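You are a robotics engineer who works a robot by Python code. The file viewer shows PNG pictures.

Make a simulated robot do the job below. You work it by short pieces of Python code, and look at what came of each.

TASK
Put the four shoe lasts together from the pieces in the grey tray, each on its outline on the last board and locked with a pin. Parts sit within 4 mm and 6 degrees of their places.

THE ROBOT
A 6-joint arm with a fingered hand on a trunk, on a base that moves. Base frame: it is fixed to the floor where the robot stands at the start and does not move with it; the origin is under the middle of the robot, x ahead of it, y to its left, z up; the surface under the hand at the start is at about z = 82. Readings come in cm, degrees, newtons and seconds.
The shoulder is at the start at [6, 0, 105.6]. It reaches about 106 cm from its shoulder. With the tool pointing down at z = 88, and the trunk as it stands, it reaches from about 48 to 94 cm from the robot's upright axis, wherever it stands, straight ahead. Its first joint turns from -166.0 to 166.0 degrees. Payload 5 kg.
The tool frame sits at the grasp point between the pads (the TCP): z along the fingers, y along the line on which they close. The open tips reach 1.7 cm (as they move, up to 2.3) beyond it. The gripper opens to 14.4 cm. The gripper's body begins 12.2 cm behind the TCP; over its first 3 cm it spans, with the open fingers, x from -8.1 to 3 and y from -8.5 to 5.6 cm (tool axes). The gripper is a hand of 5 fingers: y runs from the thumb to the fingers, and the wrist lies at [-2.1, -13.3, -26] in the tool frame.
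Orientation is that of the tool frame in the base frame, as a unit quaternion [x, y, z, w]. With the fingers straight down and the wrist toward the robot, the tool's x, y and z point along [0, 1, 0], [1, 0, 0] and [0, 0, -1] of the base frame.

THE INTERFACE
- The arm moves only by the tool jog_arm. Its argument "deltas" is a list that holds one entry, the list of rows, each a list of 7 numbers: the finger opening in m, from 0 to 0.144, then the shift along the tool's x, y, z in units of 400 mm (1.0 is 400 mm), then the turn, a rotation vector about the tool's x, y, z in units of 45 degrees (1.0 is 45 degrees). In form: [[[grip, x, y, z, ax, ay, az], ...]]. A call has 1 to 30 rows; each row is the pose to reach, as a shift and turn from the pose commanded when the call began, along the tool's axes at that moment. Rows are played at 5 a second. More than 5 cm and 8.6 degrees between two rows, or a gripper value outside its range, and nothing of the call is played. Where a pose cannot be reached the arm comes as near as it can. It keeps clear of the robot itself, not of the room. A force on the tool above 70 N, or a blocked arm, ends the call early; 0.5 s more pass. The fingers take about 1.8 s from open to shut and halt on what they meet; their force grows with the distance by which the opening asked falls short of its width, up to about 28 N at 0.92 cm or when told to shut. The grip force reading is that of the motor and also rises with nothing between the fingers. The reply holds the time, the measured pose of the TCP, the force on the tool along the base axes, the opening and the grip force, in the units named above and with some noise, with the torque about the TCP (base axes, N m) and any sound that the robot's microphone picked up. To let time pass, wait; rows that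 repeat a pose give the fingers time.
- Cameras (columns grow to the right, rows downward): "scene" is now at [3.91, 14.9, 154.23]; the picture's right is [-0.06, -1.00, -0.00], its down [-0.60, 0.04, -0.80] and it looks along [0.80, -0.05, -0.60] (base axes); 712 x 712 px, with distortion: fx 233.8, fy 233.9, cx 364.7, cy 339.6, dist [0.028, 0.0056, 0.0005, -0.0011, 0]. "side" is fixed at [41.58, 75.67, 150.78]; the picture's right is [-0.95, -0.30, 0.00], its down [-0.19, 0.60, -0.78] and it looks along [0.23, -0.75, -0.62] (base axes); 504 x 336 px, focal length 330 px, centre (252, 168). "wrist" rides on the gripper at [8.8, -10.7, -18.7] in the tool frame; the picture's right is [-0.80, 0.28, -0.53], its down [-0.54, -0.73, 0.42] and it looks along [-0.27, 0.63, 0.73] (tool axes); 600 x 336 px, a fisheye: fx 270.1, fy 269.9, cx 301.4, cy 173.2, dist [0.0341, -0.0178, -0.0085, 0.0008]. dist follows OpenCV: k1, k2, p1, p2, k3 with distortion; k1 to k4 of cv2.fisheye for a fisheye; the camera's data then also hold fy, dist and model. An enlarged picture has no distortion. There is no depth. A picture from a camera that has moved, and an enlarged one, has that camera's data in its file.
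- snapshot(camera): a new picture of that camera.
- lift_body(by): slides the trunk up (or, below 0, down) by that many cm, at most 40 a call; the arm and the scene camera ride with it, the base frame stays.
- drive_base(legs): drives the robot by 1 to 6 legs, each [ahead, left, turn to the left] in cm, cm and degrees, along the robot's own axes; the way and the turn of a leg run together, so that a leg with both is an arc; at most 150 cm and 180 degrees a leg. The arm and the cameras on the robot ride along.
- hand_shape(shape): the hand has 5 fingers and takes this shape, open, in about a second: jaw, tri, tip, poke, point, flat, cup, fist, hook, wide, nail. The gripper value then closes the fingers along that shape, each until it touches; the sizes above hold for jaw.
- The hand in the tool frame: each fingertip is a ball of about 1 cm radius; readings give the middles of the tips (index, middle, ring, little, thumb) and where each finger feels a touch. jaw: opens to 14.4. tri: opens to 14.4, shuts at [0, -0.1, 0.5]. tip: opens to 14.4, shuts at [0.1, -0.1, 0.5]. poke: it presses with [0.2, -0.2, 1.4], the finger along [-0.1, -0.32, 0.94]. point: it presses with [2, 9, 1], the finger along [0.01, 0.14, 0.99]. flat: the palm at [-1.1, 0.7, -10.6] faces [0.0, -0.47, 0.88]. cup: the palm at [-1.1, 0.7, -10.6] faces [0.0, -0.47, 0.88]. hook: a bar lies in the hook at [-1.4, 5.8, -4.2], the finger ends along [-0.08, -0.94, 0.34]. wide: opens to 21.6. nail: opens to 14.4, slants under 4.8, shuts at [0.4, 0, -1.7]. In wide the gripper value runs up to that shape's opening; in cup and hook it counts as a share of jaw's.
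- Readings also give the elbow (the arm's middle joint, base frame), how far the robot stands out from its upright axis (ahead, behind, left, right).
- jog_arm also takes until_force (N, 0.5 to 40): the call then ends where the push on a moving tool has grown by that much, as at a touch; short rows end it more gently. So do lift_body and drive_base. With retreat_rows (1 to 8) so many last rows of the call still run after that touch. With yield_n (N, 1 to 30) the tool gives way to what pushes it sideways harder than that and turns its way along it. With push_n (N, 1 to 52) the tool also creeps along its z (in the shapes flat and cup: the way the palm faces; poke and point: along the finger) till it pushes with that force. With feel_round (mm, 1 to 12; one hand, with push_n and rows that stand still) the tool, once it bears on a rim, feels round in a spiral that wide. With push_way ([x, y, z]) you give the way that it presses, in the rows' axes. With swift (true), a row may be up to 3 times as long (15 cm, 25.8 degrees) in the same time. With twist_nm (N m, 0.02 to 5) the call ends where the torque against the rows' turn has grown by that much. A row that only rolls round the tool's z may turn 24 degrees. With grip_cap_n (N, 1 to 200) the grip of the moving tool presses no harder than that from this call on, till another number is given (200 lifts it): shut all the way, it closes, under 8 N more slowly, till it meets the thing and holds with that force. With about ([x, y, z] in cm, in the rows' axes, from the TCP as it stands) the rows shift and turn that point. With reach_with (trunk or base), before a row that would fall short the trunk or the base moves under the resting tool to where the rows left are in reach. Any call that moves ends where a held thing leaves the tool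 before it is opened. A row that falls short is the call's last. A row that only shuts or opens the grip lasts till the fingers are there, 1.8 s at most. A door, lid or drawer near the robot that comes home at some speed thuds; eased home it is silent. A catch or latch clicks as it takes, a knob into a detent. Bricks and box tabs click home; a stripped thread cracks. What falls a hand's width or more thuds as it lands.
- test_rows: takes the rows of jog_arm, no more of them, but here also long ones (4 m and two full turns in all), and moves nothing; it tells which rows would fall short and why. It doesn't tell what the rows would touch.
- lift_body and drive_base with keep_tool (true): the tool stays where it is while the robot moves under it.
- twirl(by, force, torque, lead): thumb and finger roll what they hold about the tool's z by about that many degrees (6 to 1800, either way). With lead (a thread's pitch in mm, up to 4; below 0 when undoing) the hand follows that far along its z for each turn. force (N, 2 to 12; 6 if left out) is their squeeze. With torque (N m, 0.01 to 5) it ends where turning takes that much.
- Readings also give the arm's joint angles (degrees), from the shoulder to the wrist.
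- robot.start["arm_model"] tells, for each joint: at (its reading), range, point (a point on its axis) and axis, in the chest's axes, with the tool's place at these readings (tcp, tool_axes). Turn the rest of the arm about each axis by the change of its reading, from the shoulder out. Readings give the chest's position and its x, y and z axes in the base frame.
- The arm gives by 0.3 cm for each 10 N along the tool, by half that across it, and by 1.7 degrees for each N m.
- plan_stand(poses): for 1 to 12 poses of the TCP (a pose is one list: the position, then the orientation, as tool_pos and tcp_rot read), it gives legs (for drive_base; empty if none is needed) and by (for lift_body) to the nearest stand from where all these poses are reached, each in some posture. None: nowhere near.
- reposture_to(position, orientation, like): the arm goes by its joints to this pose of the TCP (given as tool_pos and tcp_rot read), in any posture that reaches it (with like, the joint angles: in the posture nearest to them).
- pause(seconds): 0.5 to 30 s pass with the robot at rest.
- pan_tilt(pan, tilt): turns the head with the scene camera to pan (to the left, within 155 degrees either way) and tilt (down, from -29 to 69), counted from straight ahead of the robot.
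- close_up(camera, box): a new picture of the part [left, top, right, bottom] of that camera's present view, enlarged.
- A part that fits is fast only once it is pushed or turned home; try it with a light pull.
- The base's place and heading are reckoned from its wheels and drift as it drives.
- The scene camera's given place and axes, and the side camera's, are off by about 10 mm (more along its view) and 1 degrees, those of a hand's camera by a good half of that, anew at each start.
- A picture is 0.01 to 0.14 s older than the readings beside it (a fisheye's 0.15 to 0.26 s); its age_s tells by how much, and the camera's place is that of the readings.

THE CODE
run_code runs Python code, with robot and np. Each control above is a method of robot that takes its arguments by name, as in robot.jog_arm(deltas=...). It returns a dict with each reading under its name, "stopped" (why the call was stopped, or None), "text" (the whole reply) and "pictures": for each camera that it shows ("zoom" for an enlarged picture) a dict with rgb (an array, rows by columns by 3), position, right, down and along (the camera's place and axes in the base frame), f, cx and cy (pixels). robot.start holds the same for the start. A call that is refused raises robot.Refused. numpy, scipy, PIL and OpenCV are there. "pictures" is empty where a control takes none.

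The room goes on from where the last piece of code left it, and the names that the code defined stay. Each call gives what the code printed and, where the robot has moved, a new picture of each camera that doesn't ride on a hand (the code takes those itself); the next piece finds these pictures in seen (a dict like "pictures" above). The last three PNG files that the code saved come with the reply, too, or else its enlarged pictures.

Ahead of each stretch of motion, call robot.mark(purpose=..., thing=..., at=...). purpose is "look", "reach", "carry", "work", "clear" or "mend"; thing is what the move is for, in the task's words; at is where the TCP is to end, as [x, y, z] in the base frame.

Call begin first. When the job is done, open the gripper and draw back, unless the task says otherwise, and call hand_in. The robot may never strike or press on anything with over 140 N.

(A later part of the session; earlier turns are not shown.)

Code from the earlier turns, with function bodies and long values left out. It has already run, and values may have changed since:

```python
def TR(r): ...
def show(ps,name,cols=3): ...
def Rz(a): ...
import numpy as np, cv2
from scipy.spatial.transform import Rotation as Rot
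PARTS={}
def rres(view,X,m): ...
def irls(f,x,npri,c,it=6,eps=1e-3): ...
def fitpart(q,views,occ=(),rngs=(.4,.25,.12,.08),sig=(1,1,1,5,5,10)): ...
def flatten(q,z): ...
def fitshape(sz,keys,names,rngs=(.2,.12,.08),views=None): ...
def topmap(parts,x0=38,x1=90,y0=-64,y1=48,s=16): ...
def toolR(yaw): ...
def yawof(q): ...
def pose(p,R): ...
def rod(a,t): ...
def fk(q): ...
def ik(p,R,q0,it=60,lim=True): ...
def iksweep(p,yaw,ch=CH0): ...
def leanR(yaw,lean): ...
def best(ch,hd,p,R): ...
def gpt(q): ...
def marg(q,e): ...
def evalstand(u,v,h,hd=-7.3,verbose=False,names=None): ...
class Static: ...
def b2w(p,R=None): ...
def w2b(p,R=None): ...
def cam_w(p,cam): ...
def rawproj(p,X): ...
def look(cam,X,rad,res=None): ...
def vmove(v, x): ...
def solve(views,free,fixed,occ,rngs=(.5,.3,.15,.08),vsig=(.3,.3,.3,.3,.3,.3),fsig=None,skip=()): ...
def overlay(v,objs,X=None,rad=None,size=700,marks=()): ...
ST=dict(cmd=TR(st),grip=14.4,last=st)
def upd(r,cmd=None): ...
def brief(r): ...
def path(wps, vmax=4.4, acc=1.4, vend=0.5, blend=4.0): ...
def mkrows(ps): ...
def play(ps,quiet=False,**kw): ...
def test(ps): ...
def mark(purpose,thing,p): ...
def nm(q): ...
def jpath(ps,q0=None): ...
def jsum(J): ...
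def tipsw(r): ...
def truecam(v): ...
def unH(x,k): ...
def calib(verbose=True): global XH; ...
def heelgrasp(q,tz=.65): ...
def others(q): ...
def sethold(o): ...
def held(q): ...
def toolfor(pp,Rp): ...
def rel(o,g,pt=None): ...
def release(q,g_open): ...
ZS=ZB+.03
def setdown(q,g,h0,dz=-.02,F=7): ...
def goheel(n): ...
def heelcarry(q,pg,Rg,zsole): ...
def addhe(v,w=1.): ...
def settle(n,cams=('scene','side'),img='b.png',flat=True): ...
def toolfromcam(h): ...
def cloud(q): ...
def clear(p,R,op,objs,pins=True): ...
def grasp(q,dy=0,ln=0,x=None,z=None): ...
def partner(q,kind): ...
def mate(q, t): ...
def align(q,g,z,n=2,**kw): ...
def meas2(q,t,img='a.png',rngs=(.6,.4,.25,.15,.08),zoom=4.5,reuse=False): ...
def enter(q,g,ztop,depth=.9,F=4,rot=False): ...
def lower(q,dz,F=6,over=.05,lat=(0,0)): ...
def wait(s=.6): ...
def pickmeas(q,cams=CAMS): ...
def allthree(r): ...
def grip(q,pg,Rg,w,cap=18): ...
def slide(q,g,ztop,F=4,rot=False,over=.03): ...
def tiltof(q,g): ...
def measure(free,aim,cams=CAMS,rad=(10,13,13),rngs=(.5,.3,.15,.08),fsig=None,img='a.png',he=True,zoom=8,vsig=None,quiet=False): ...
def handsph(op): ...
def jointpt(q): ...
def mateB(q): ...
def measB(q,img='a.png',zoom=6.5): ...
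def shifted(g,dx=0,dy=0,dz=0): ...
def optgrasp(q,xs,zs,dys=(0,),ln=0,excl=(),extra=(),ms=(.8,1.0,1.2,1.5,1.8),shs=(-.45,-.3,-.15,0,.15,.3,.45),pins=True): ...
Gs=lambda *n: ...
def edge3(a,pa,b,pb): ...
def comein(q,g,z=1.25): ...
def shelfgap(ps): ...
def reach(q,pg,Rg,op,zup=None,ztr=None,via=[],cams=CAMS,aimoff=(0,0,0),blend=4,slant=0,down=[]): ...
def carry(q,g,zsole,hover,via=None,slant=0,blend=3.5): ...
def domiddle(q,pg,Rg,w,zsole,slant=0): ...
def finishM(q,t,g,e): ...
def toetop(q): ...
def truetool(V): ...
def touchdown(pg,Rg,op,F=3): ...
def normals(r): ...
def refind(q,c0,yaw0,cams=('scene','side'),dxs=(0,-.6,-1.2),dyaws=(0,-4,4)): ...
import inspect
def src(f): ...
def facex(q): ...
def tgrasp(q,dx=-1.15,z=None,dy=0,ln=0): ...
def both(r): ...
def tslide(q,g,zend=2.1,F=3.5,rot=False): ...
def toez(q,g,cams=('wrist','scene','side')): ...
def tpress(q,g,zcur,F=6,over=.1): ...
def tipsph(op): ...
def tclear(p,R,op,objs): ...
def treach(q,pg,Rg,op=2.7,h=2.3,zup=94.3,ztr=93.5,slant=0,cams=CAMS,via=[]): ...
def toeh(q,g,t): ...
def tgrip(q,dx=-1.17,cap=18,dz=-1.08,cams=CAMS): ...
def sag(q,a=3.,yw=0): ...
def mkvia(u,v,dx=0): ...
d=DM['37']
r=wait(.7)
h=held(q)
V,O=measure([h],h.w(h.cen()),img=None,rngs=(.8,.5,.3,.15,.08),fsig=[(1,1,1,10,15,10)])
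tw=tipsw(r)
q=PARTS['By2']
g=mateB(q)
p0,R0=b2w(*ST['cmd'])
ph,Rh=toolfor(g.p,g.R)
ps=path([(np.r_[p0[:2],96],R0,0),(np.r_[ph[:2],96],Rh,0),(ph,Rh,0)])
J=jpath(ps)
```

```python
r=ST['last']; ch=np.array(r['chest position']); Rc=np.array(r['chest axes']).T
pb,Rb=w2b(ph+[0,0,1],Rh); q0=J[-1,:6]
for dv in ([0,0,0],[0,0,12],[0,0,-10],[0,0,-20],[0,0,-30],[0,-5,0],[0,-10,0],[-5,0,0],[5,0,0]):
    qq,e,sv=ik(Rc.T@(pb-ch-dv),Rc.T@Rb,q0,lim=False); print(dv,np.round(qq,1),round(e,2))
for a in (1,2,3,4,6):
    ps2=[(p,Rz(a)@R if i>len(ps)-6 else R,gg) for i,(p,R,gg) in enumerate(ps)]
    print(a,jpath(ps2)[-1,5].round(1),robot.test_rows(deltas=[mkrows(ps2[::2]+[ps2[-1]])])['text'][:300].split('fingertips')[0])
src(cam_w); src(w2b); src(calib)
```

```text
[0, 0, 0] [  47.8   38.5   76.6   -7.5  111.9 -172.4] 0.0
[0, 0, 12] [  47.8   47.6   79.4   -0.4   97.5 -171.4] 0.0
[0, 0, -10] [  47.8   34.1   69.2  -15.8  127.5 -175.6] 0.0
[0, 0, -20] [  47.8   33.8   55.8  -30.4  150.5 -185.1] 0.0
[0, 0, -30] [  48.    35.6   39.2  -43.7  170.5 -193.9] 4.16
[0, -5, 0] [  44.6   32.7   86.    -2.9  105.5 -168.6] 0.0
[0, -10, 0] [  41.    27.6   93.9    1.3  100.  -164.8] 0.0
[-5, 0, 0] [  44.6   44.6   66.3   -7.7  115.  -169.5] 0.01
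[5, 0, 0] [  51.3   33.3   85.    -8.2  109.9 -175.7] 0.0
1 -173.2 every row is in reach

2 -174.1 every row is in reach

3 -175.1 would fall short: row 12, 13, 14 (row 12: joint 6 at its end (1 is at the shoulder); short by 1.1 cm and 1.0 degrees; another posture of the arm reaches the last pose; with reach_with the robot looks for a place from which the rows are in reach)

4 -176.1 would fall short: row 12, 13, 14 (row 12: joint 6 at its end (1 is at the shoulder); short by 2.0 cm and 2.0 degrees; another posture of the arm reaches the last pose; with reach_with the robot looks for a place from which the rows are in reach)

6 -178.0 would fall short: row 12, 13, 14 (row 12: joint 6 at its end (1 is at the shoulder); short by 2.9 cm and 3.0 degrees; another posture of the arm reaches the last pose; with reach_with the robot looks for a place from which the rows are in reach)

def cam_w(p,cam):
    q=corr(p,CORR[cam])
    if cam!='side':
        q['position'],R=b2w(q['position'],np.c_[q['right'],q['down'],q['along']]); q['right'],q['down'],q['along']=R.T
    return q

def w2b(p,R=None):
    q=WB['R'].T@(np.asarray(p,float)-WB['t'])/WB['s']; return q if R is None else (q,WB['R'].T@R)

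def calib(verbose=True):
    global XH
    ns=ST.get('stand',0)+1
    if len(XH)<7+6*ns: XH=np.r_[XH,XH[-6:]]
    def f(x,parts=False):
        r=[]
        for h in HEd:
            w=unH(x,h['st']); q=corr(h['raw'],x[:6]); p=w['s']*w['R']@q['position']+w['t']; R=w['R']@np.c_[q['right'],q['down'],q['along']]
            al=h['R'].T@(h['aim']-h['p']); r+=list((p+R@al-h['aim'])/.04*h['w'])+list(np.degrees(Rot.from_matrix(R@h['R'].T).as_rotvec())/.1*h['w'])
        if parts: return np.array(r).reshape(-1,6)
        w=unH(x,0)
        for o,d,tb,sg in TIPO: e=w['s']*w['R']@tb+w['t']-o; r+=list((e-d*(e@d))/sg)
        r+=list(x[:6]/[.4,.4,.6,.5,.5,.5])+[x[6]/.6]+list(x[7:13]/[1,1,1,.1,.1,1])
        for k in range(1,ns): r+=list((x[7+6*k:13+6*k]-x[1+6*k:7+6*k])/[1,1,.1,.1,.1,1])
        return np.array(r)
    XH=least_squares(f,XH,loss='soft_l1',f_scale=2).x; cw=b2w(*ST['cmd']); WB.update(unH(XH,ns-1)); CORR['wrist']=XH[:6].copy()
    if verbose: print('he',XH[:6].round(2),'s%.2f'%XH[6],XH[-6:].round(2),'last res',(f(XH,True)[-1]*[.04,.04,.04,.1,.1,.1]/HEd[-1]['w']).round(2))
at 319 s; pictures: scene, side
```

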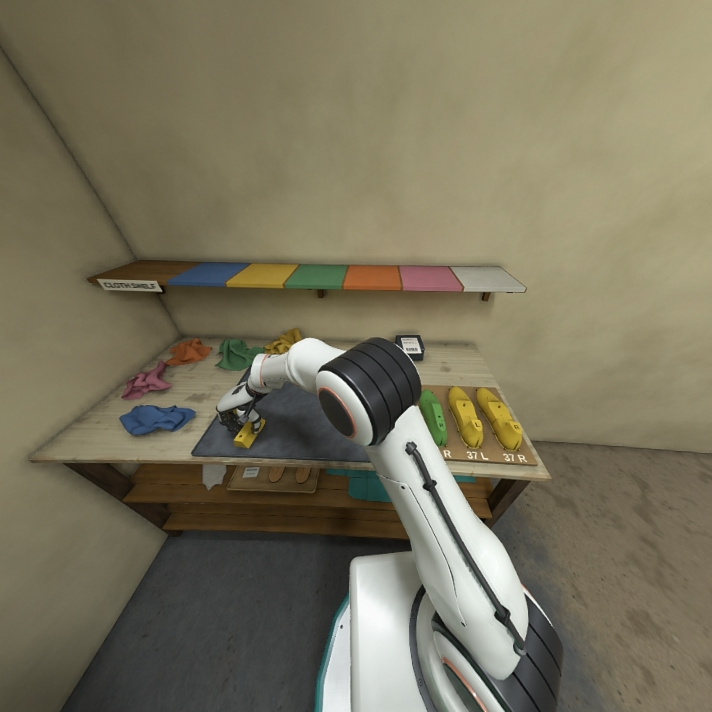

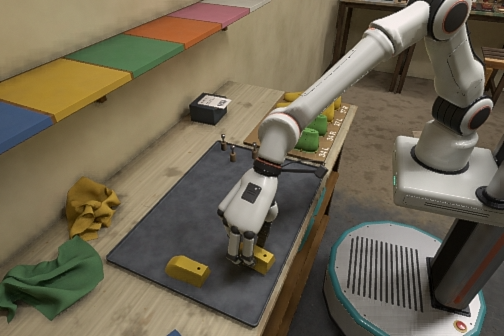

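```python
s_=inspect.getsource(carry).replace('<171','<173.4'); exec(s_)
q=PARTS['By2']; g=mateB(q)
r=carry(q,shifted(g,.55),93.0,1.6); r=wait(.6); brief(r)
g,e=measB(q)
```

```text
25 end [  47.   39.   75.   -8.  113. -172.] min [ -41.    5.   74.   -9.   33. -173.] max [ 47.  39. 118.  33. 116. -67.] maxstep 7 err 0.00 sv 6.6 shelf 17.3 clear [5.0, 5.0, 5.0, 5.0, 5.0, 5.0, 5.0, 5.0, 5.0, 5.0, 5.0, 5.0, 4.7, 2.5, 2.5, 2.7, 2.5, 2.5, 1.8, 1.8, 2.3, 1.8, 0.9, 0.8, 0.8]
t325.4 W [ 52.44 -54.89  91.84] dcmd [ 0.31 -0.07 -0.13] [-0.13  0.11 -0.2 ] F [-0.2, 0.4, -0.9] M [-0.04, -0.01, 0.02] open 3.13 gf 14.1 q [47, 39, 0, 75, -8, 113, -172] stop None {'touch': [[1.08, 1.77, 0.74], [-1.17, 1.94, 0.79], None, None, [0.13, -1.79, 0.75]]}
t326.0 W [ 52.44 -54.9   91.83] dcmd [ 0.31 -0.08 -0.14] [-0.01  0.21 -0.2 ] F [0.6, 0.2, -1.1] M [-0.03, -0.01, -0.01] open 3.13 gf 13.1 q [47, 39, 0, 75, -8, 113, -172] stop None {'touch': [[1.14, 1.78, 0.89], [-1.23, 1.95, 0.78], None, None, [0.12, -1.82, 0.67]]}
wrist:By2 n73 med0.008 in86% | wrist:HyR n57 med0.007 in95% | wrist:My2 n32 med0.016 in72% | scene:By2 n67 med0.011 in94% | scene:HyR n55 med0.009 in93% | scene:My2 n28 med0.012 in79% | side:By2 n70 med0.020 in77% | side:HyR n56 med0.008 in91% | side:My2 n44 med0.010 in84% | wrist:fixed n317 med0.013 d=[-0.12 -0.02  0.11  0.02 -0.09  0.  ] | scene:fixed n163 med0.015 d=[-0.35  0.37  0.48  0.19 -0.03 -0.01] | side:fixed n267 med0.013 d=[-0.03  0.   -0.03  0.01  0.    0.01]
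By2 B37R c=[ 52.74 -54.98  90.41] ypr=[-7.68 -0.55 -0.49] sd [0.01 0.01 0.01 0.25 0.15 0.15]
HyR H37R c=[ 46.98 -54.25  86.95] ypr=[-6.57 -0.05  0.01] sd [0.01 0.01 0.01 0.09 0.08 0.16]
My2 M37R c=[ 55.17 -55.24  85.67] ypr=[-7.71 -0.03  0.01] sd [0.01 0.01 0.01 0.09 0.09 0.12]
PEG d=[ 0.793 -0.1    0.991] rot=[-0.49 -0.55 -0.78] HOLE d=[ 0.796 -0.012  0.927] rot=[-0.49 -0.55 -0.78] stretch 0.050 heel d=[-0.092  0.145  0.004] rot=[ 0.01 -0.05  0.69] mid d=[-0.04   0.202  0.016] rot=[ 0.01 -0.03 -0.44]
at 326 s; pictures: scene, side, a.png
```

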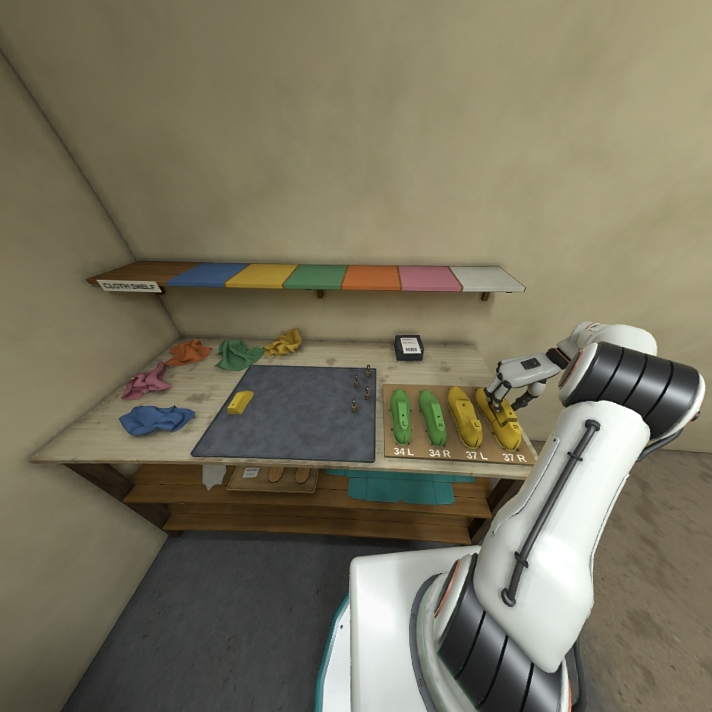

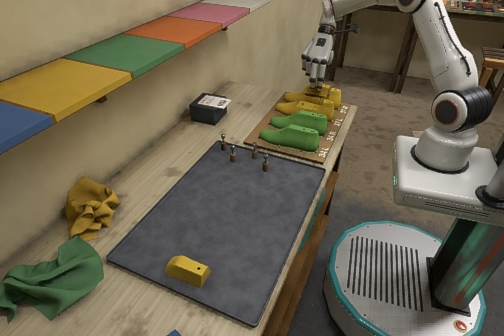

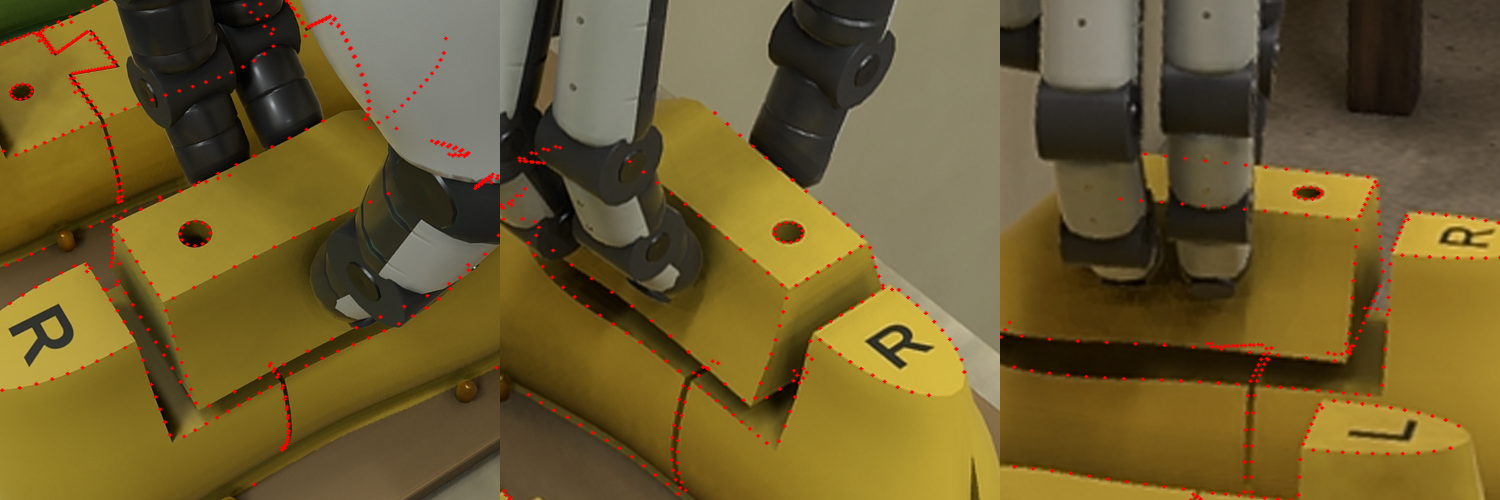

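```python
cw=b2w(*ST['cmd']); pf,Rf=toolfor(shifted(g,.06).p+[0,0,1.2],g.R); mark('carry',nm(q),toolfor(g.p,g.R)[0]); dR=Rot.from_matrix(Rf@cw[1].T).as_rotvec(); D=pf-cw[0]
ps=[(cw[0]+D*[u,u,v],Rot.from_rotvec(dR*u).as_matrix()@cw[1],0) for u,v in ((.25,.9),(.7,1),(1,1))]; print(jsum(jpath(ps)))
r=play(ps,until_force=4); r=wait(.5); brief(r)
g,e=measB(q)
```

```text
end [  47.   38.   76.   -9.  114. -173.] min [  47.   38.   76.   -9.  113. -173.] max [  47.   38.   76.   -8.  114. -172.] maxstep 1 err 0.00 sv 9.1
t327.3 W [ 51.76 -54.93  92.13] dcmd [ 0.33 -0.22 -0.08] [ 0.04  0.14 -0.39] F [-0.3, -0.6, -1.5] M [-0.03, 0.0, 0.0] open 3.12 gf 14.3 q [48, 39, 0, 75, -9, 114, -173] stop None {'touch': [[1.09, 1.78, 0.76], [-1.17, 1.87, 0.8], None, None, [0.11, -1.78, 0.74]]}
t327.8 W [ 51.76 -54.92  92.12] dcmd [ 0.33 -0.21 -0.09] [ 0.04  0.14 -0.39] F [0.1, 0.4, -1.3] M [0.0, 0.0, 0.0] open 3.12 gf 13.6 q [48, 39, 0, 75, -9, 114, -173] stop None {'touch': [[1.07, 1.81, 0.78], [-1.22, 1.88, 0.76], None, None, [0.05, -1.8, 0.6]]}
wrist:By2 n65 med0.007 in92% | wrist:HyR n55 med0.006 in98% | wrist:My2 n35 med0.014 in86% | scene:By2 n64 med0.012 in89% | scene:HyR n57 med0.007 in98% | scene:My2 n37 med0.018 in81% | side:By2 n60 med0.013 in78% | side:HyR n65 med0.010 in82% | side:My2 n51 med0.012 in82% | wrist:fixed n254 med0.013 d=[-0.07 -0.02  0.03 -0.01 -0.14 -0.01] | scene:fixed n171 med0.014 d=[-0.36  0.37  0.5   0.13 -0.07 -0.  ] | side:fixed n267 med0.014 d=[-0.02  0.   -0.03  0.01 -0.    0.01]
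By2 B37R c=[ 52.02 -54.85  90.62] ypr=[-7.22  0.97  0.02] sd [0.01 0.01 0.01 0.25 0.16 0.16]
HyR H37R c=[ 46.97 -54.25  86.96] ypr=[-6.64 -0.04  0.03] sd [0.01 0.01 0.01 0.09 0.08 0.16]
My2 M37R c=[ 55.19 -55.24  85.66] ypr=[-7.47 -0.    0.01] sd [0.01 0.01 0.01 0.09 0.09 0.13]
PEG d=[ 0.017 -0.017  1.12 ] rot=[ 0.02  0.97 -0.34] HOLE d=[0.019 0.021 1.229] rot=[ 0.02  0.97 -0.34] stretch 0.079 heel d=[-0.099  0.146  0.009] rot=[ 0.03 -0.04  0.62] mid d=[-0.018  0.204  0.012] rot=[ 0.01 -0.   -0.21]
at 328 s; pictures: scene, side, a.png
```

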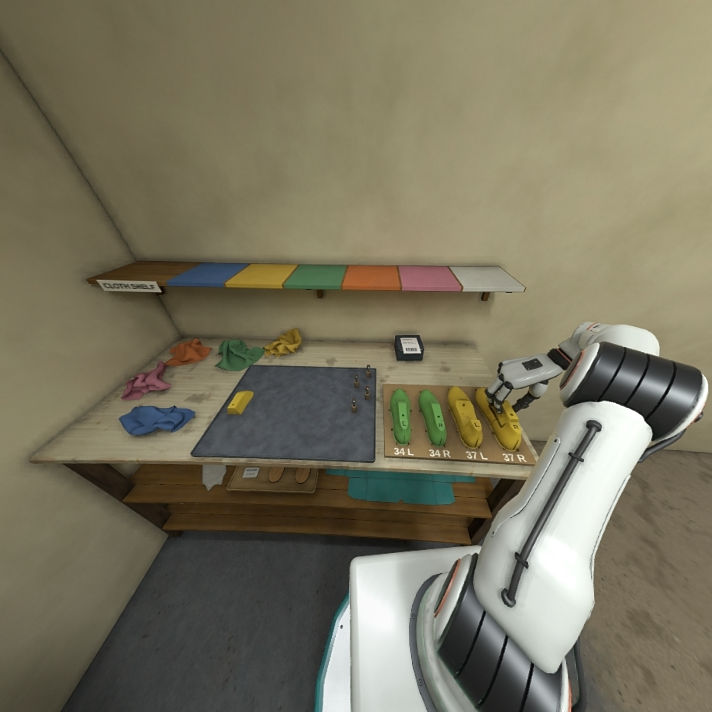

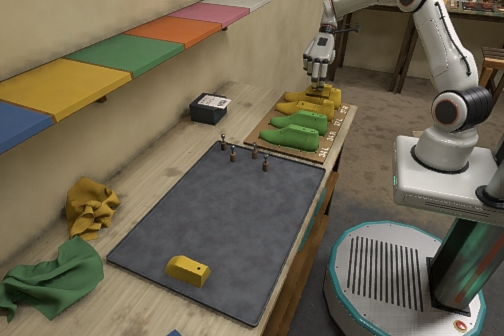

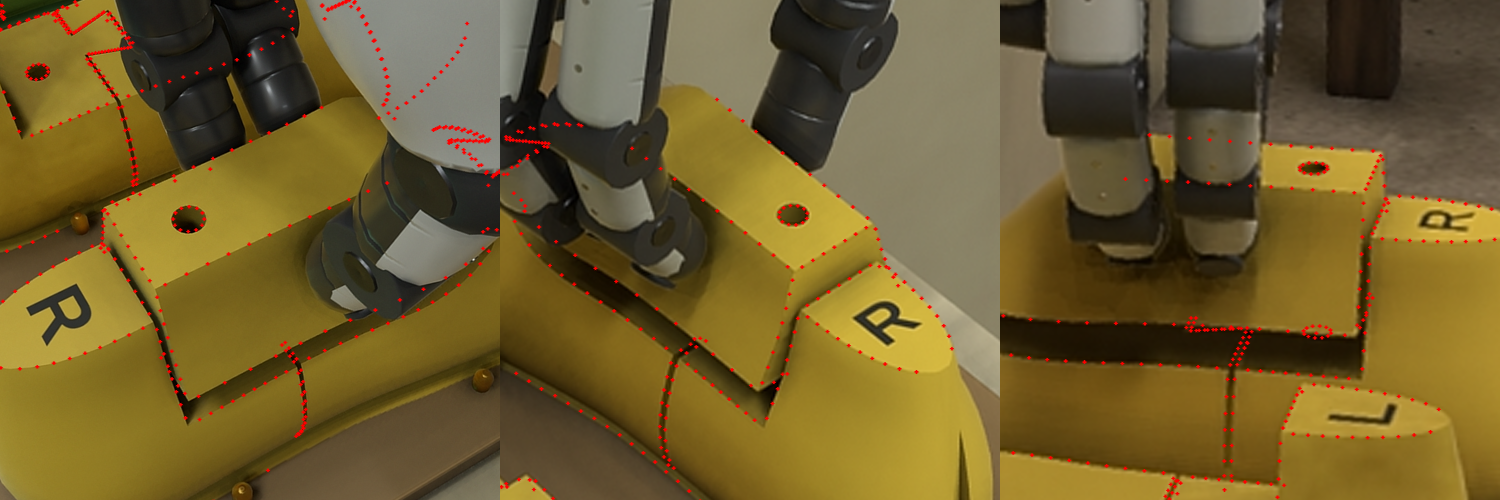

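```python
r=slide(q,g,.97,over=.08); g,e=measB(q)
```

```text
t331.1 W [ 51.54 -54.77  91.03] dcmd [ 0.13 -0.08  0.01] [ 0.03  0.03 -0.4 ] F [1.3, 0.4, -2.4] M [0.01, -0.05, -0.01] open 3.15 gf 14.4 q [48, 39, 0, 76, -8, 112, -172] stop None {'touch': [[1.15, 1.81, 0.8], [-1.2, 1.85, 0.78], None, None, [0.06, -1.7, 0.71]]}
wrist:By2 n62 med0.006 in90% | wrist:HyR n55 med0.006 in91% | wrist:My2 n29 med0.021 in72% | scene:By2 n53 med0.007 in98% | scene:HyR n46 med0.013 in96% | scene:My2 n12 med0.007 in75% | side:By2 n57 med0.012 in77% | side:HyR n46 med0.016 in80% | side:My2 n39 med0.021 in85% | wrist:fixed n250 med0.012 d=[ 0.01  0.08  0.12 -0.02 -0.18  0.01] | scene:fixed n160 med0.014 d=[-0.31  0.36  0.44  0.24 -0.01  0.02] | side:fixed n268 med0.013 d=[-0.02  0.   -0.02  0.01 -0.    0.  ]
By2 B37R c=[ 51.96 -54.75  89.51] ypr=[-7.8  0.  -0.6] sd [0.01 0.01 0.02 0.27 0.19 0.14]
HyR H37R c=[ 46.97 -54.24  86.95] ypr=[-6.68 -0.05 -0.01] sd [0.01 0.01 0.01 0.09 0.09 0.21]
My2 M37R c=[ 55.17 -55.23  85.65] ypr=[-7.7  -0.04 -0.01] sd [0.01 0.01 0.02 0.09 0.09 0.13]
PEG d=[-0.016  0.021  0.06 ] rot=[-0.6   0.01 -0.88] HOLE d=[-0.012  0.121  0.058] rot=[-0.6   0.01 -0.88] stretch 0.055 heel d=[-0.099  0.155  0.003] rot=[-0.01 -0.05  0.58] mid d=[-0.041  0.207 -0.001] rot=[-0.01 -0.04 -0.44]
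at 331 s; pictures: scene, side, a.png
```

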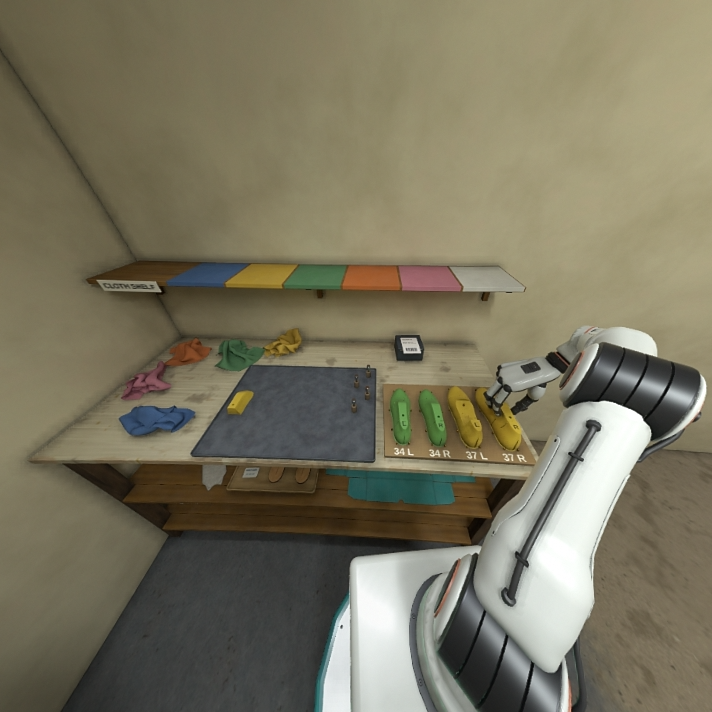

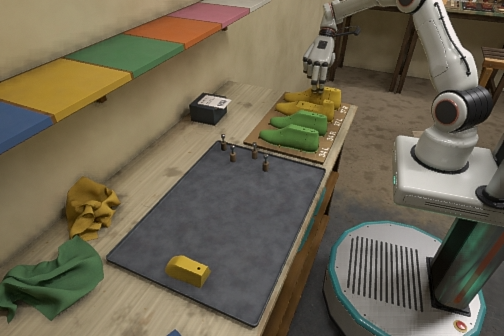

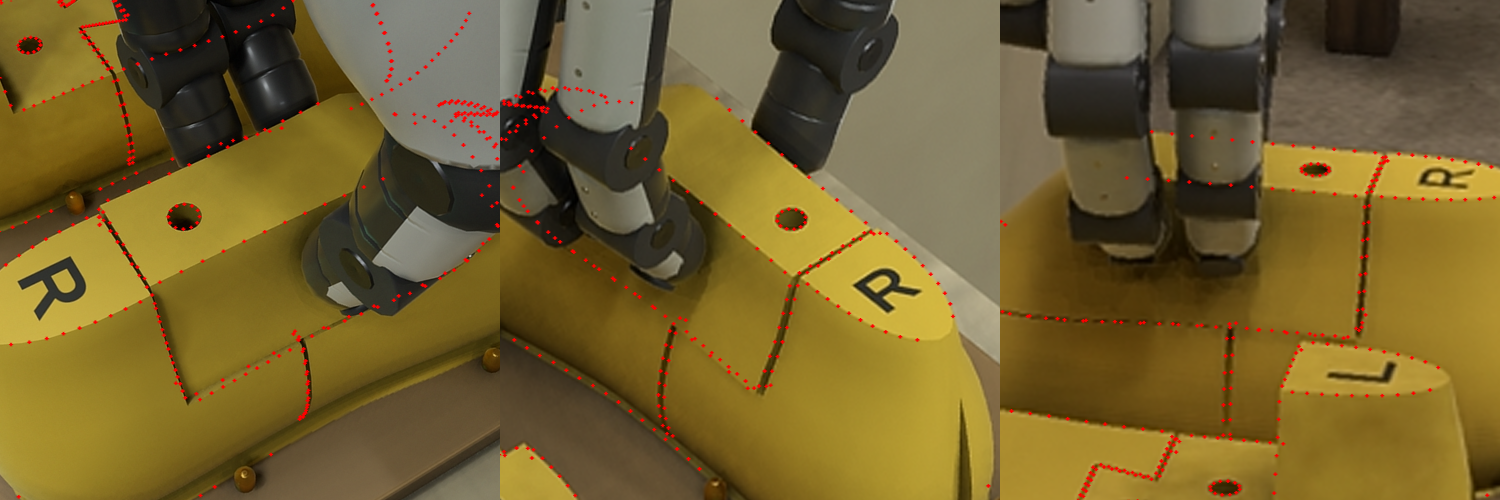

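```python
cw=b2w(*ST['cmd']); h=held(q); c=h.w(jointpt(q)); dR=Rz(.8); p1=c+dR@(cw[0]-c)+h.R@[0,-.05,0]-[0,0,.05]; R1=dR@cw[1]
mark('carry',nm(q),p1); print(jpath([(p1,R1,0)]).round(1))
r=play([((cw[0]+p1)/2,Rz(.4)@cw[1],0),(p1,R1,0)],until_force=5); r=wait(.5); brief(r); g,e=measB(q)
```

```text
[[  47.4   39.1   76.    -8.9  113.3 -173.8    0.     9.2]]
t331.9 W [ 51.68 -54.75  90.89] dcmd [ 0.28  0.04 -0.08] [-0.42  0.16 -0.84] F [1.2, 0.1, -0.6] M [0.01, -0.03, 0.02] open 3.15 gf 13.6 q [47, 39, 0, 76, -8, 112, -173] stop None {'touch': [[1.1, 1.83, 0.77], [-1.25, 1.89, 0.79], None, None, [0.05, -1.66, 0.69]]}
t332.4 W [ 51.68 -54.75  90.88] dcmd [ 0.28  0.04 -0.09] [-0.42  0.16 -0.84] F [1.3, 0.5, 0.8] M [0.01, 0.0, 0.0] open 3.15 gf 13.7 q [47, 39, 0, 76, -8, 112, -173] stop None {'touch': [[1.05, 1.84, 0.81], [-1.24, 1.92, 0.8], None, None, [0.12, -1.71, 0.61]]}
wrist:By2 n57 med0.008 in93% | wrist:HyR n46 med0.007 in96% | wrist:My2 n27 med0.023 in70% | scene:By2 n54 med0.012 in83% | scene:HyR n47 med0.016 in85% | scene:My2 n24 med0.016 in67% | side:By2 n50 med0.022 in76% | side:HyR n42 med0.026 in60% | side:My2 n43 med0.016 in84% | wrist:fixed n242 med0.013 d=[ 0.07  0.02  0.09 -0.2  -0.19 -0.04] | scene:fixed n172 med0.013 d=[-0.3   0.35  0.42  0.29 -0.14  0.09] | side:fixed n266 med0.012 d=[-0.01  0.   -0.03  0.01 -0.   -0.01]
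By2 B37R c=[ 51.94 -54.86  89.48] ypr=[-6.94  0.05 -0.99] sd [0.01 0.02 0.02 0.31 0.22 0.17]
HyR H37R c=[ 47.02 -54.23  86.96] ypr=[-6.62  0.07  0.  ] sd [0.01 0.01 0.01 0.09 0.09 0.24]
My2 M37R c=[ 55.2  -55.25  85.65] ypr=[-7.54 -0.05  0.01] sd [0.01 0.01 0.02 0.09 0.09 0.13]
PEG d=[-0.06  -0.036  0.028] rot=[-0.99  0.04  0.29] HOLE d=[-0.061 -0.069  0.029] rot=[-0.99  0.04  0.29] stretch 0.040 heel d=[-0.054  0.174  0.014] rot=[0.   0.07 0.64] mid d=[-0.013  0.194 -0.005] rot=[ 0.01 -0.05 -0.27]
at 332 s; pictures: scene, side, a.png
```

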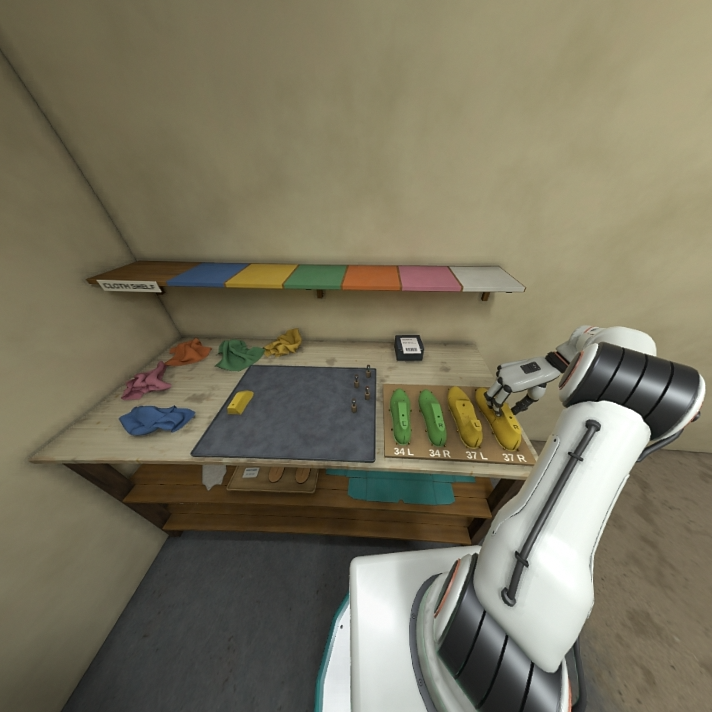

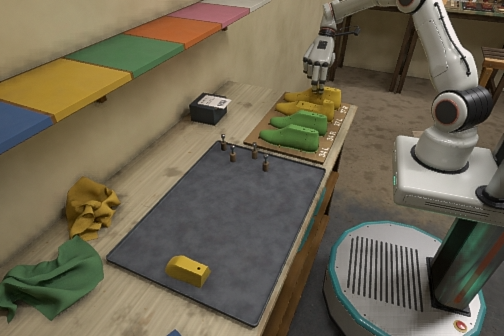

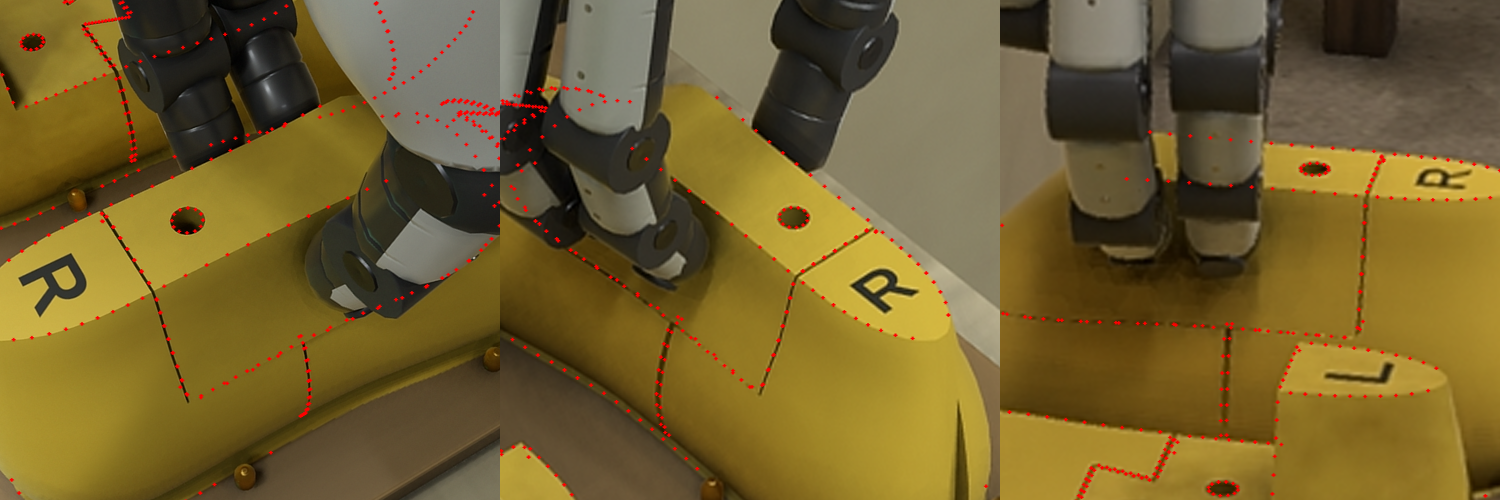

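```python
o=held(q); flatten(o,ZS+d['hs']); o.p=o.p+o.R@[0,.04,0]; PARTS['By2']=o
r=release(q,5.3); brief(r)
q=PARTS['By1']; pg,Rg,w=grasp(q,-2,8,9.4,d['hs']+1.8)
s_=inspect.getsource(reach).replace('<171','<174'); exec(s_)
V=reach(q,pg,Rg,6.0,zup=95.5,ztr=92.5)
```

```text
t334.2 W [ 51.66 -54.76  90.9 ] dcmd [ 0.26  0.03 -0.07] [-0.42  0.28 -0.84] F [0.0, 0.2, -0.3] M [0.01, 0.04, -0.01] open 5.35 gf 0.0 q [47, 39, 0, 76, -8, 112, -173] stop None {}
27 end [-39.  59.  49.  16.  48. -73.] min [ -39.   14.   47.  -11.   48. -174.] max [ 47.  59. 108.  31. 117. -71.] maxstep 11 err 0.01 sv 5.8 shelf 16.6 {'By1': 0.96}
Traceback (most recent call last):
  File "code142", line 5, in <module>
    V=reach(q,pg,Rg,6.0,zup=95.5,ztr=92.5)
AssertionError
at 334 s; pictures: scene, side
```

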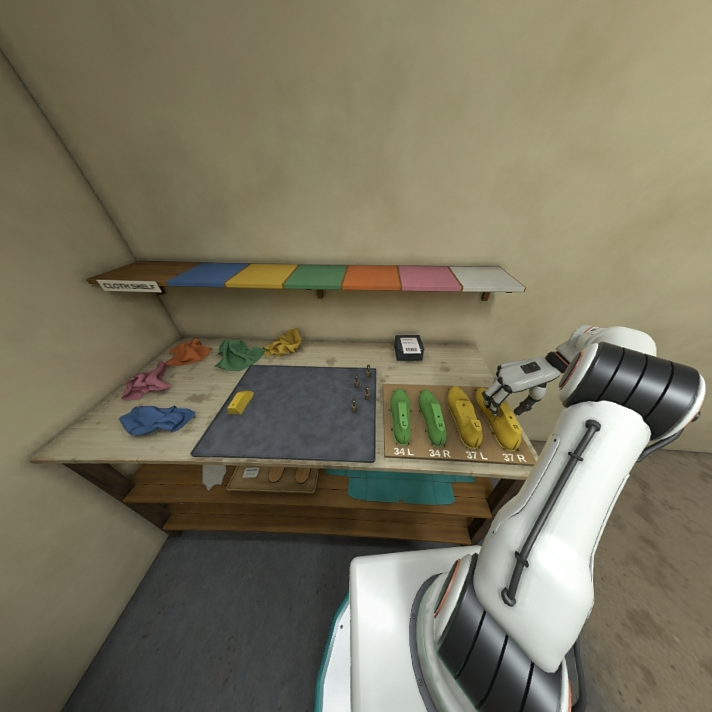

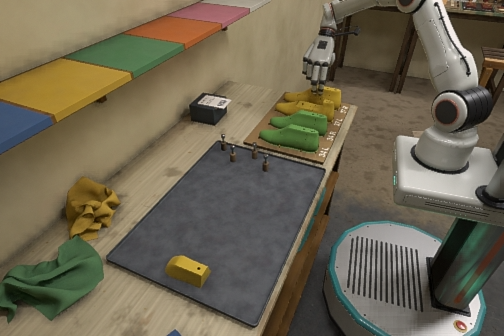

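```python
def reach2(q,pg,Rg,op,zup,ztr,dyaw=0):
    p0,R0=b2w(*ST['cmd']); g0=ST['grip']
    ps=path([(np.r_[p0[:2],zup],Rz(dyaw)@R0,g0),(np.r_[pg[:2],ztr],Rg,op),(pg,Rg,op)],blend=4,vend=.4)
    i0=next(i for i,p in enumerate(ps) if p[0][2]>zup-1.5); ps=[(p,R,g0+(op-g0)*np.clip((i-i0)/3,0,1)) for i,(p,R,_) in enumerate(ps)]
    J=jpath(ps); sg=shelfgap(ps); cl={}
    for p,R,gg in ps:
        for k,v in clear(p,R,gg,list(PARTS.values())).items(): cl[k]=min(v,cl.get(k,9))
    print(len(ps),jsum(J),'shelf',sg,cl); assert J[:,6].max()<.1 and np.abs(J[:,5]).max()<173.8 and J[:,2].max()<146 and sg>2 and min(list(cl.values())+[1])>.1
    mark('reach',nm(q),pg); r=play(ps); print(r['fingertips'])
    V,O=measure([q],q.w(q.cen()),img=None,rngs=(.7,.4,.2,.08),fsig=[(.2,.2,.02,.1,.1,1)],vsig=(.5,.5,.5,.3,.3,.3)); print(rel(O[0],q)); PARTS[q.name]=O[0]
    tw=tipsw(r); show([overlay(v,list(PARTS.values()),rad=8,size=500,marks=[(tw[i],1.) for i in (0,1,4)]) for v in V],'a.png',len(V)); return V
V=reach2(q,pg,Rg,6.0,95.5,92.5,-5)
```

```text
27 end [-39.  59.  49.  16.  48. -73.] min [ -39.   13.   47.   -9.   48. -173.] max [ 48.  59. 109.  31. 115. -71.] maxstep 11 err 0.01 sv 5.8 shelf 16.6 {'By2': 1.19, 'By1': 0.96}
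t340.7 W [68.51 36.28 85.07] dcmd [ 0.12 -0.21  0.21] [ 0.04 -0.03  0.29] F [-0.3, -0.5, -0.4] M [0.03, -0.03, 0.0] open 5.93 gf 0.0 q [-39, 58, 0, 51, 17, 48, -74] stop None {}
[[1.31, 4.02, 0.65], [-1.33, 3.99, 0.56], [-3.47, -1.0, -7.83], [-5.13, -1.12, -8.82], [-0.03, -4.23, 0.41]]
wrist:By1 n69 med0.006 in97% | scene:By1 n67 med0.006 in99% | side:By1 n71 med0.005 in93% | wrist:fixed n1 med9.000 d=[-0.17  0.01  0.08  0.06 -0.07  0.01] | scene:fixed n1 med9.000 d=[ 0.09  0.31  0.22  0.03 -0.02 -0.01] | side:fixed n1 med9.000 d=[ 0. -0.  0. -0. -0. -0.]
By1 B37L c=[68.86 36.43 84.16] ypr=[-7.38  0.01 -0.01] sd [0.03 0.04 0.02 0.09 0.09 0.19]
d=[-0.     0.008 -0.001] rot=[-0.01  0.01  0.03]
at 341 s; pictures: scene, side, a.png
```

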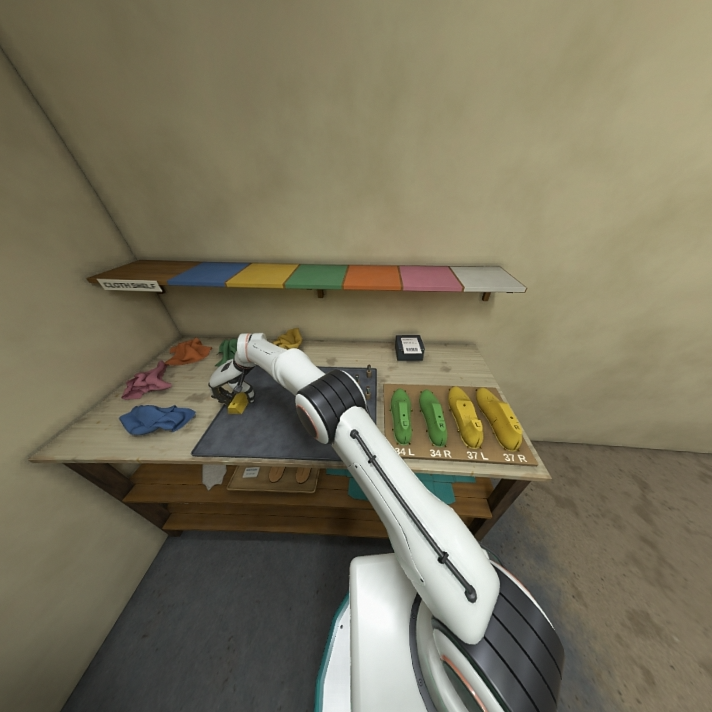

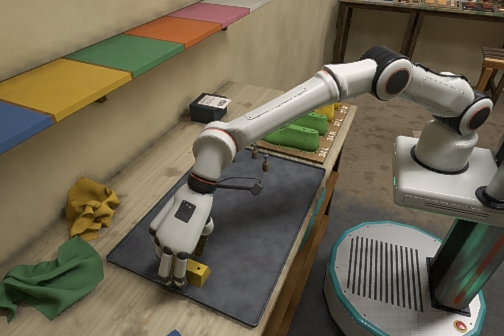

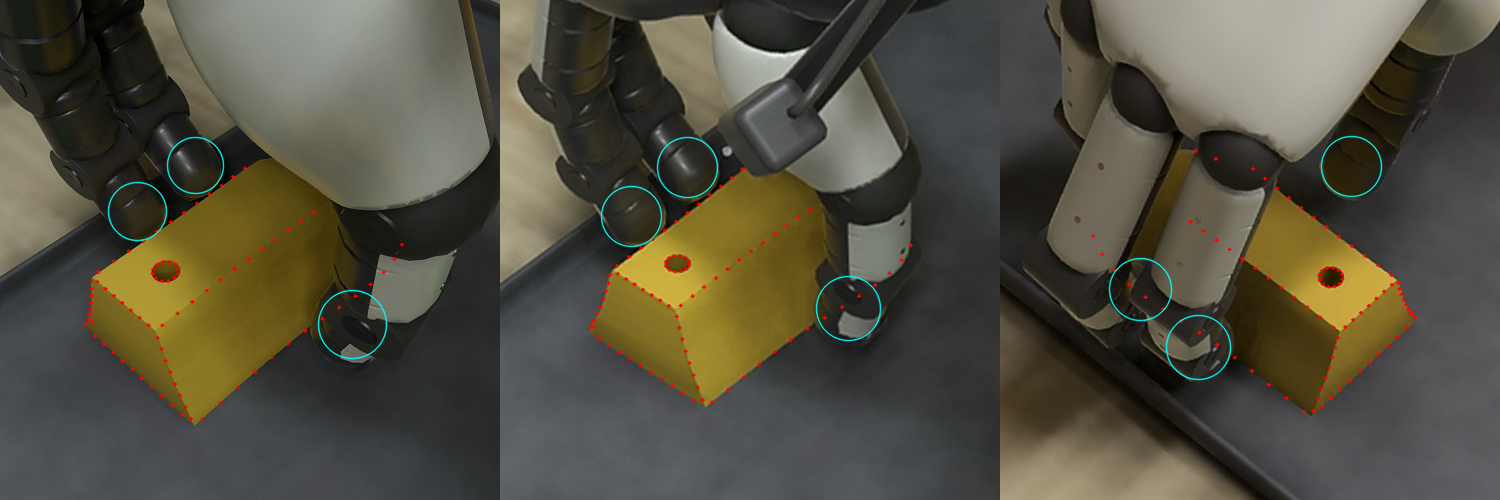

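```python
q=PARTS['By1']; pg,Rg,w=grasp(q,-2,8,9.4,d['hs']+1.8); pg=pg+[-.05,.2,-.12]
r=grip(q,pg,Rg,w+.4,cap=14); normals(r); o=pickmeas(q)
tw=tipsw(r); print([(o.R.T@(tw[i]-o.p)-[0,0,d['hs']]).round(2) for i in (0,1,4)])
show([overlay(v,[o],rad=8,size=500,marks=[(tw[i],1.) for i in (0,1,4)]) for v in ST['V']],'a.png',3)
```

```text
t342.6 W [68.43 36.51 84.97] dcmd [ 0.09 -0.18  0.22] [ 0.06 -0.04  0.14] F [-0.2, 0.0, 0.0] M [0.0, 0.0, -0.02] open 3.55 gf 14.0 q [-39, 58, 0, 50, 16, 48, -74] stop None {'touch': [[1.23, 1.87, 0.77], [-1.21, 2.03, 0.92], None, None, [-0.06, -2.17, 0.68]]}
[[1.19, 2.73, 0.43], [-1.21, 2.7, 0.6], [-3.49, -0.98, -8.47], [-5.13, -1.05, -9.36], [-0.05, -3.05, 0.39]]
0 down 22 plan 3 len 0.93
1 down 26 plan 0 len 0.74
4 down 18 plan -1 len 0.93
wrist:By1 n70 med0.005 in99% | scene:By1 n72 med0.005 in100% | side:By1 n68 med0.006 in96% | wrist:fixed n1 med9.000 d=[ 0.09 -0.23 -0.    0.02 -0.01 -0.02] | scene:fixed n1 med9.000 d=[ 0.09  0.19  0.14  0.01  0.01 -0.01] | side:fixed n1 med9.000 d=[-0.  0. -0. -0. -0.  0.]
By1 B37L c=[68.86 36.13 84.03] ypr=[-8.29  0.07 -0.22] sd [0.06 0.1  0.16 0.28 0.22 0.2 ]
moved by grip d=[ 0.042 -0.301 -0.13 ] rot=[-0.21  0.06 -0.91]
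[array([8.24, 3.06, 2.  ]), array([10.64,  2.99,  2.17]), array([ 9.37, -2.74,  2.18])]
at 343 s; pictures: scene, side, a.png
```

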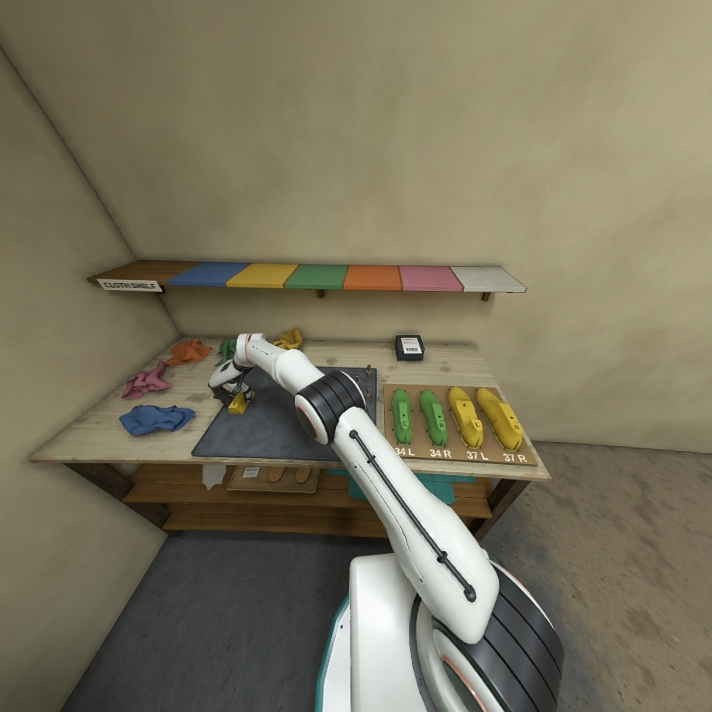

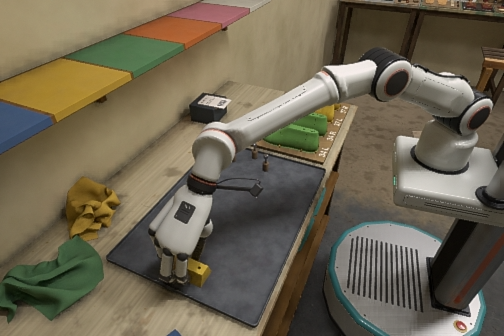

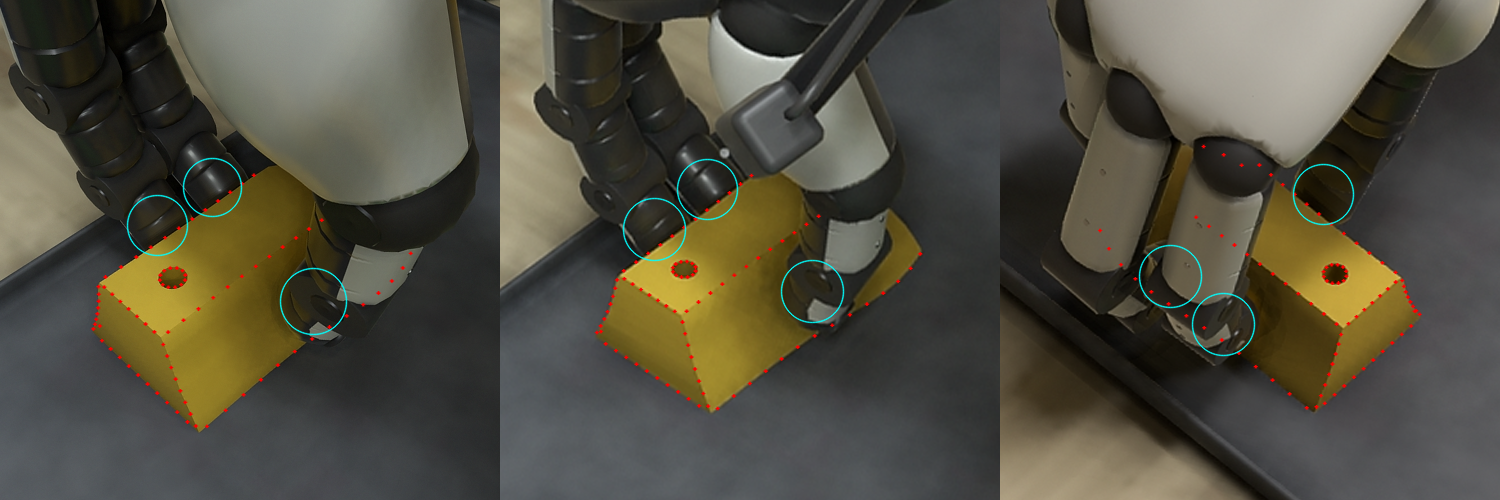

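```python
o=PARTS['By1'].copy(); o.p=o.p+[0,0,.13-.45]; sethold(o); q=PARTS['By1']; g=mateB(q)
r=carry(q,shifted(g,.45),92.7,1.65); r=wait(.5); brief(r)
g,e=measB(q)
```

```text
25 end [  40.   22.  100.    9.   92. -167.] min [ -39.   10.   48.    7.   48. -167.] max [ 40.  58. 112.  30.  94. -71.] maxstep 12 err 0.00 sv 5.9 shelf 16.5 clear [5.0, 5.0, 5.0, 5.0, 5.0, 5.0, 5.0, 5.0, 5.0, 5.0, 5.0, 5.0, 4.3, 4.3, 4.6, 3.3, 2.2, 2.2, 2.3, 2.2, 2.3, 1.7, 0.8, 0.7, 0.7]
t348.8 W [ 53.57 -43.41  92.17] dcmd [ 0.19 -0.18  0.03] [-0.   -0.06 -0.18] F [0.3, -0.4, -0.5] M [-0.01, 0.02, 0.03] open 3.53 gf 14.2 q [40, 22, 0, 100, 9, 92, -166] stop None {'touch': [[1.19, 1.91, 0.85], [-1.24, 1.94, 0.79], None, None, [0.12, -2.18, 0.67]]}
t349.3 W [ 53.56 -43.43  92.15] dcmd [ 0.18 -0.2   0.01] [ 0.11 -0.07 -0.17] F [0.7, 0.4, -1.4] M [-0.01, 0.01, 0.01] open 3.53 gf 13.9 q [40, 22, 0, 100, 9, 92, -166] stop None {'touch': [[1.24, 1.96, 0.78], [-1.19, 1.91, 0.82], None, None, [0.04, -2.27, 0.72]]}
wrist:By1 n72 med0.008 in88% | wrist:HyL n58 med0.005 in98% | wrist:My1 n40 med0.009 in72% | scene:By1 n62 med0.009 in95% | scene:HyL n55 med0.010 in78% | scene:My1 n29 med0.015 in76% | side:By1 n62 med0.013 in89% | side:HyL n65 med0.009 in92% | side:My1 n43 med0.017 in86% | wrist:fixed n272 med0.009 d=[-0.04 -0.01  0.07 -0.06 -0.05 -0.05] | scene:fixed n338 med0.016 d=[-0.04  0.11  0.08  0.01  0.01 -0.12] | side:fixed n310 med0.015 d=[ 0.01  0.   -0.03  0.03 -0.   -0.01]
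By1 B37L c=[ 53.99 -43.57  91.25] ypr=[-7.2   0.21  0.11] sd [0.01 0.01 0.01 0.22 0.15 0.17]
HyL H37L c=[ 48.55 -43.12  86.96] ypr=[-7.47  0.   -0.03] sd [0.01 0.01 0.01 0.09 0.08 0.17]
My1 M37L c=[ 56.66 -44.11  85.67] ypr=[-6.34 -0.02  0.  ] sd [0.01 0.01 0.01 0.09 0.09 0.1 ]
PEG d=[0.462 0.203 1.791] rot=[ 0.11  0.21 -0.32] HOLE d=[0.461 0.239 1.815] rot=[ 0.11  0.21 -0.32] stretch -0.024 heel d=[0.046 0.027 0.007] rot=[-0.03  0.   -0.21] mid d=[0.023 0.067 0.016] rot=[ 0.01 -0.02  0.92]
at 349 s; pictures: scene, side, a.png
```

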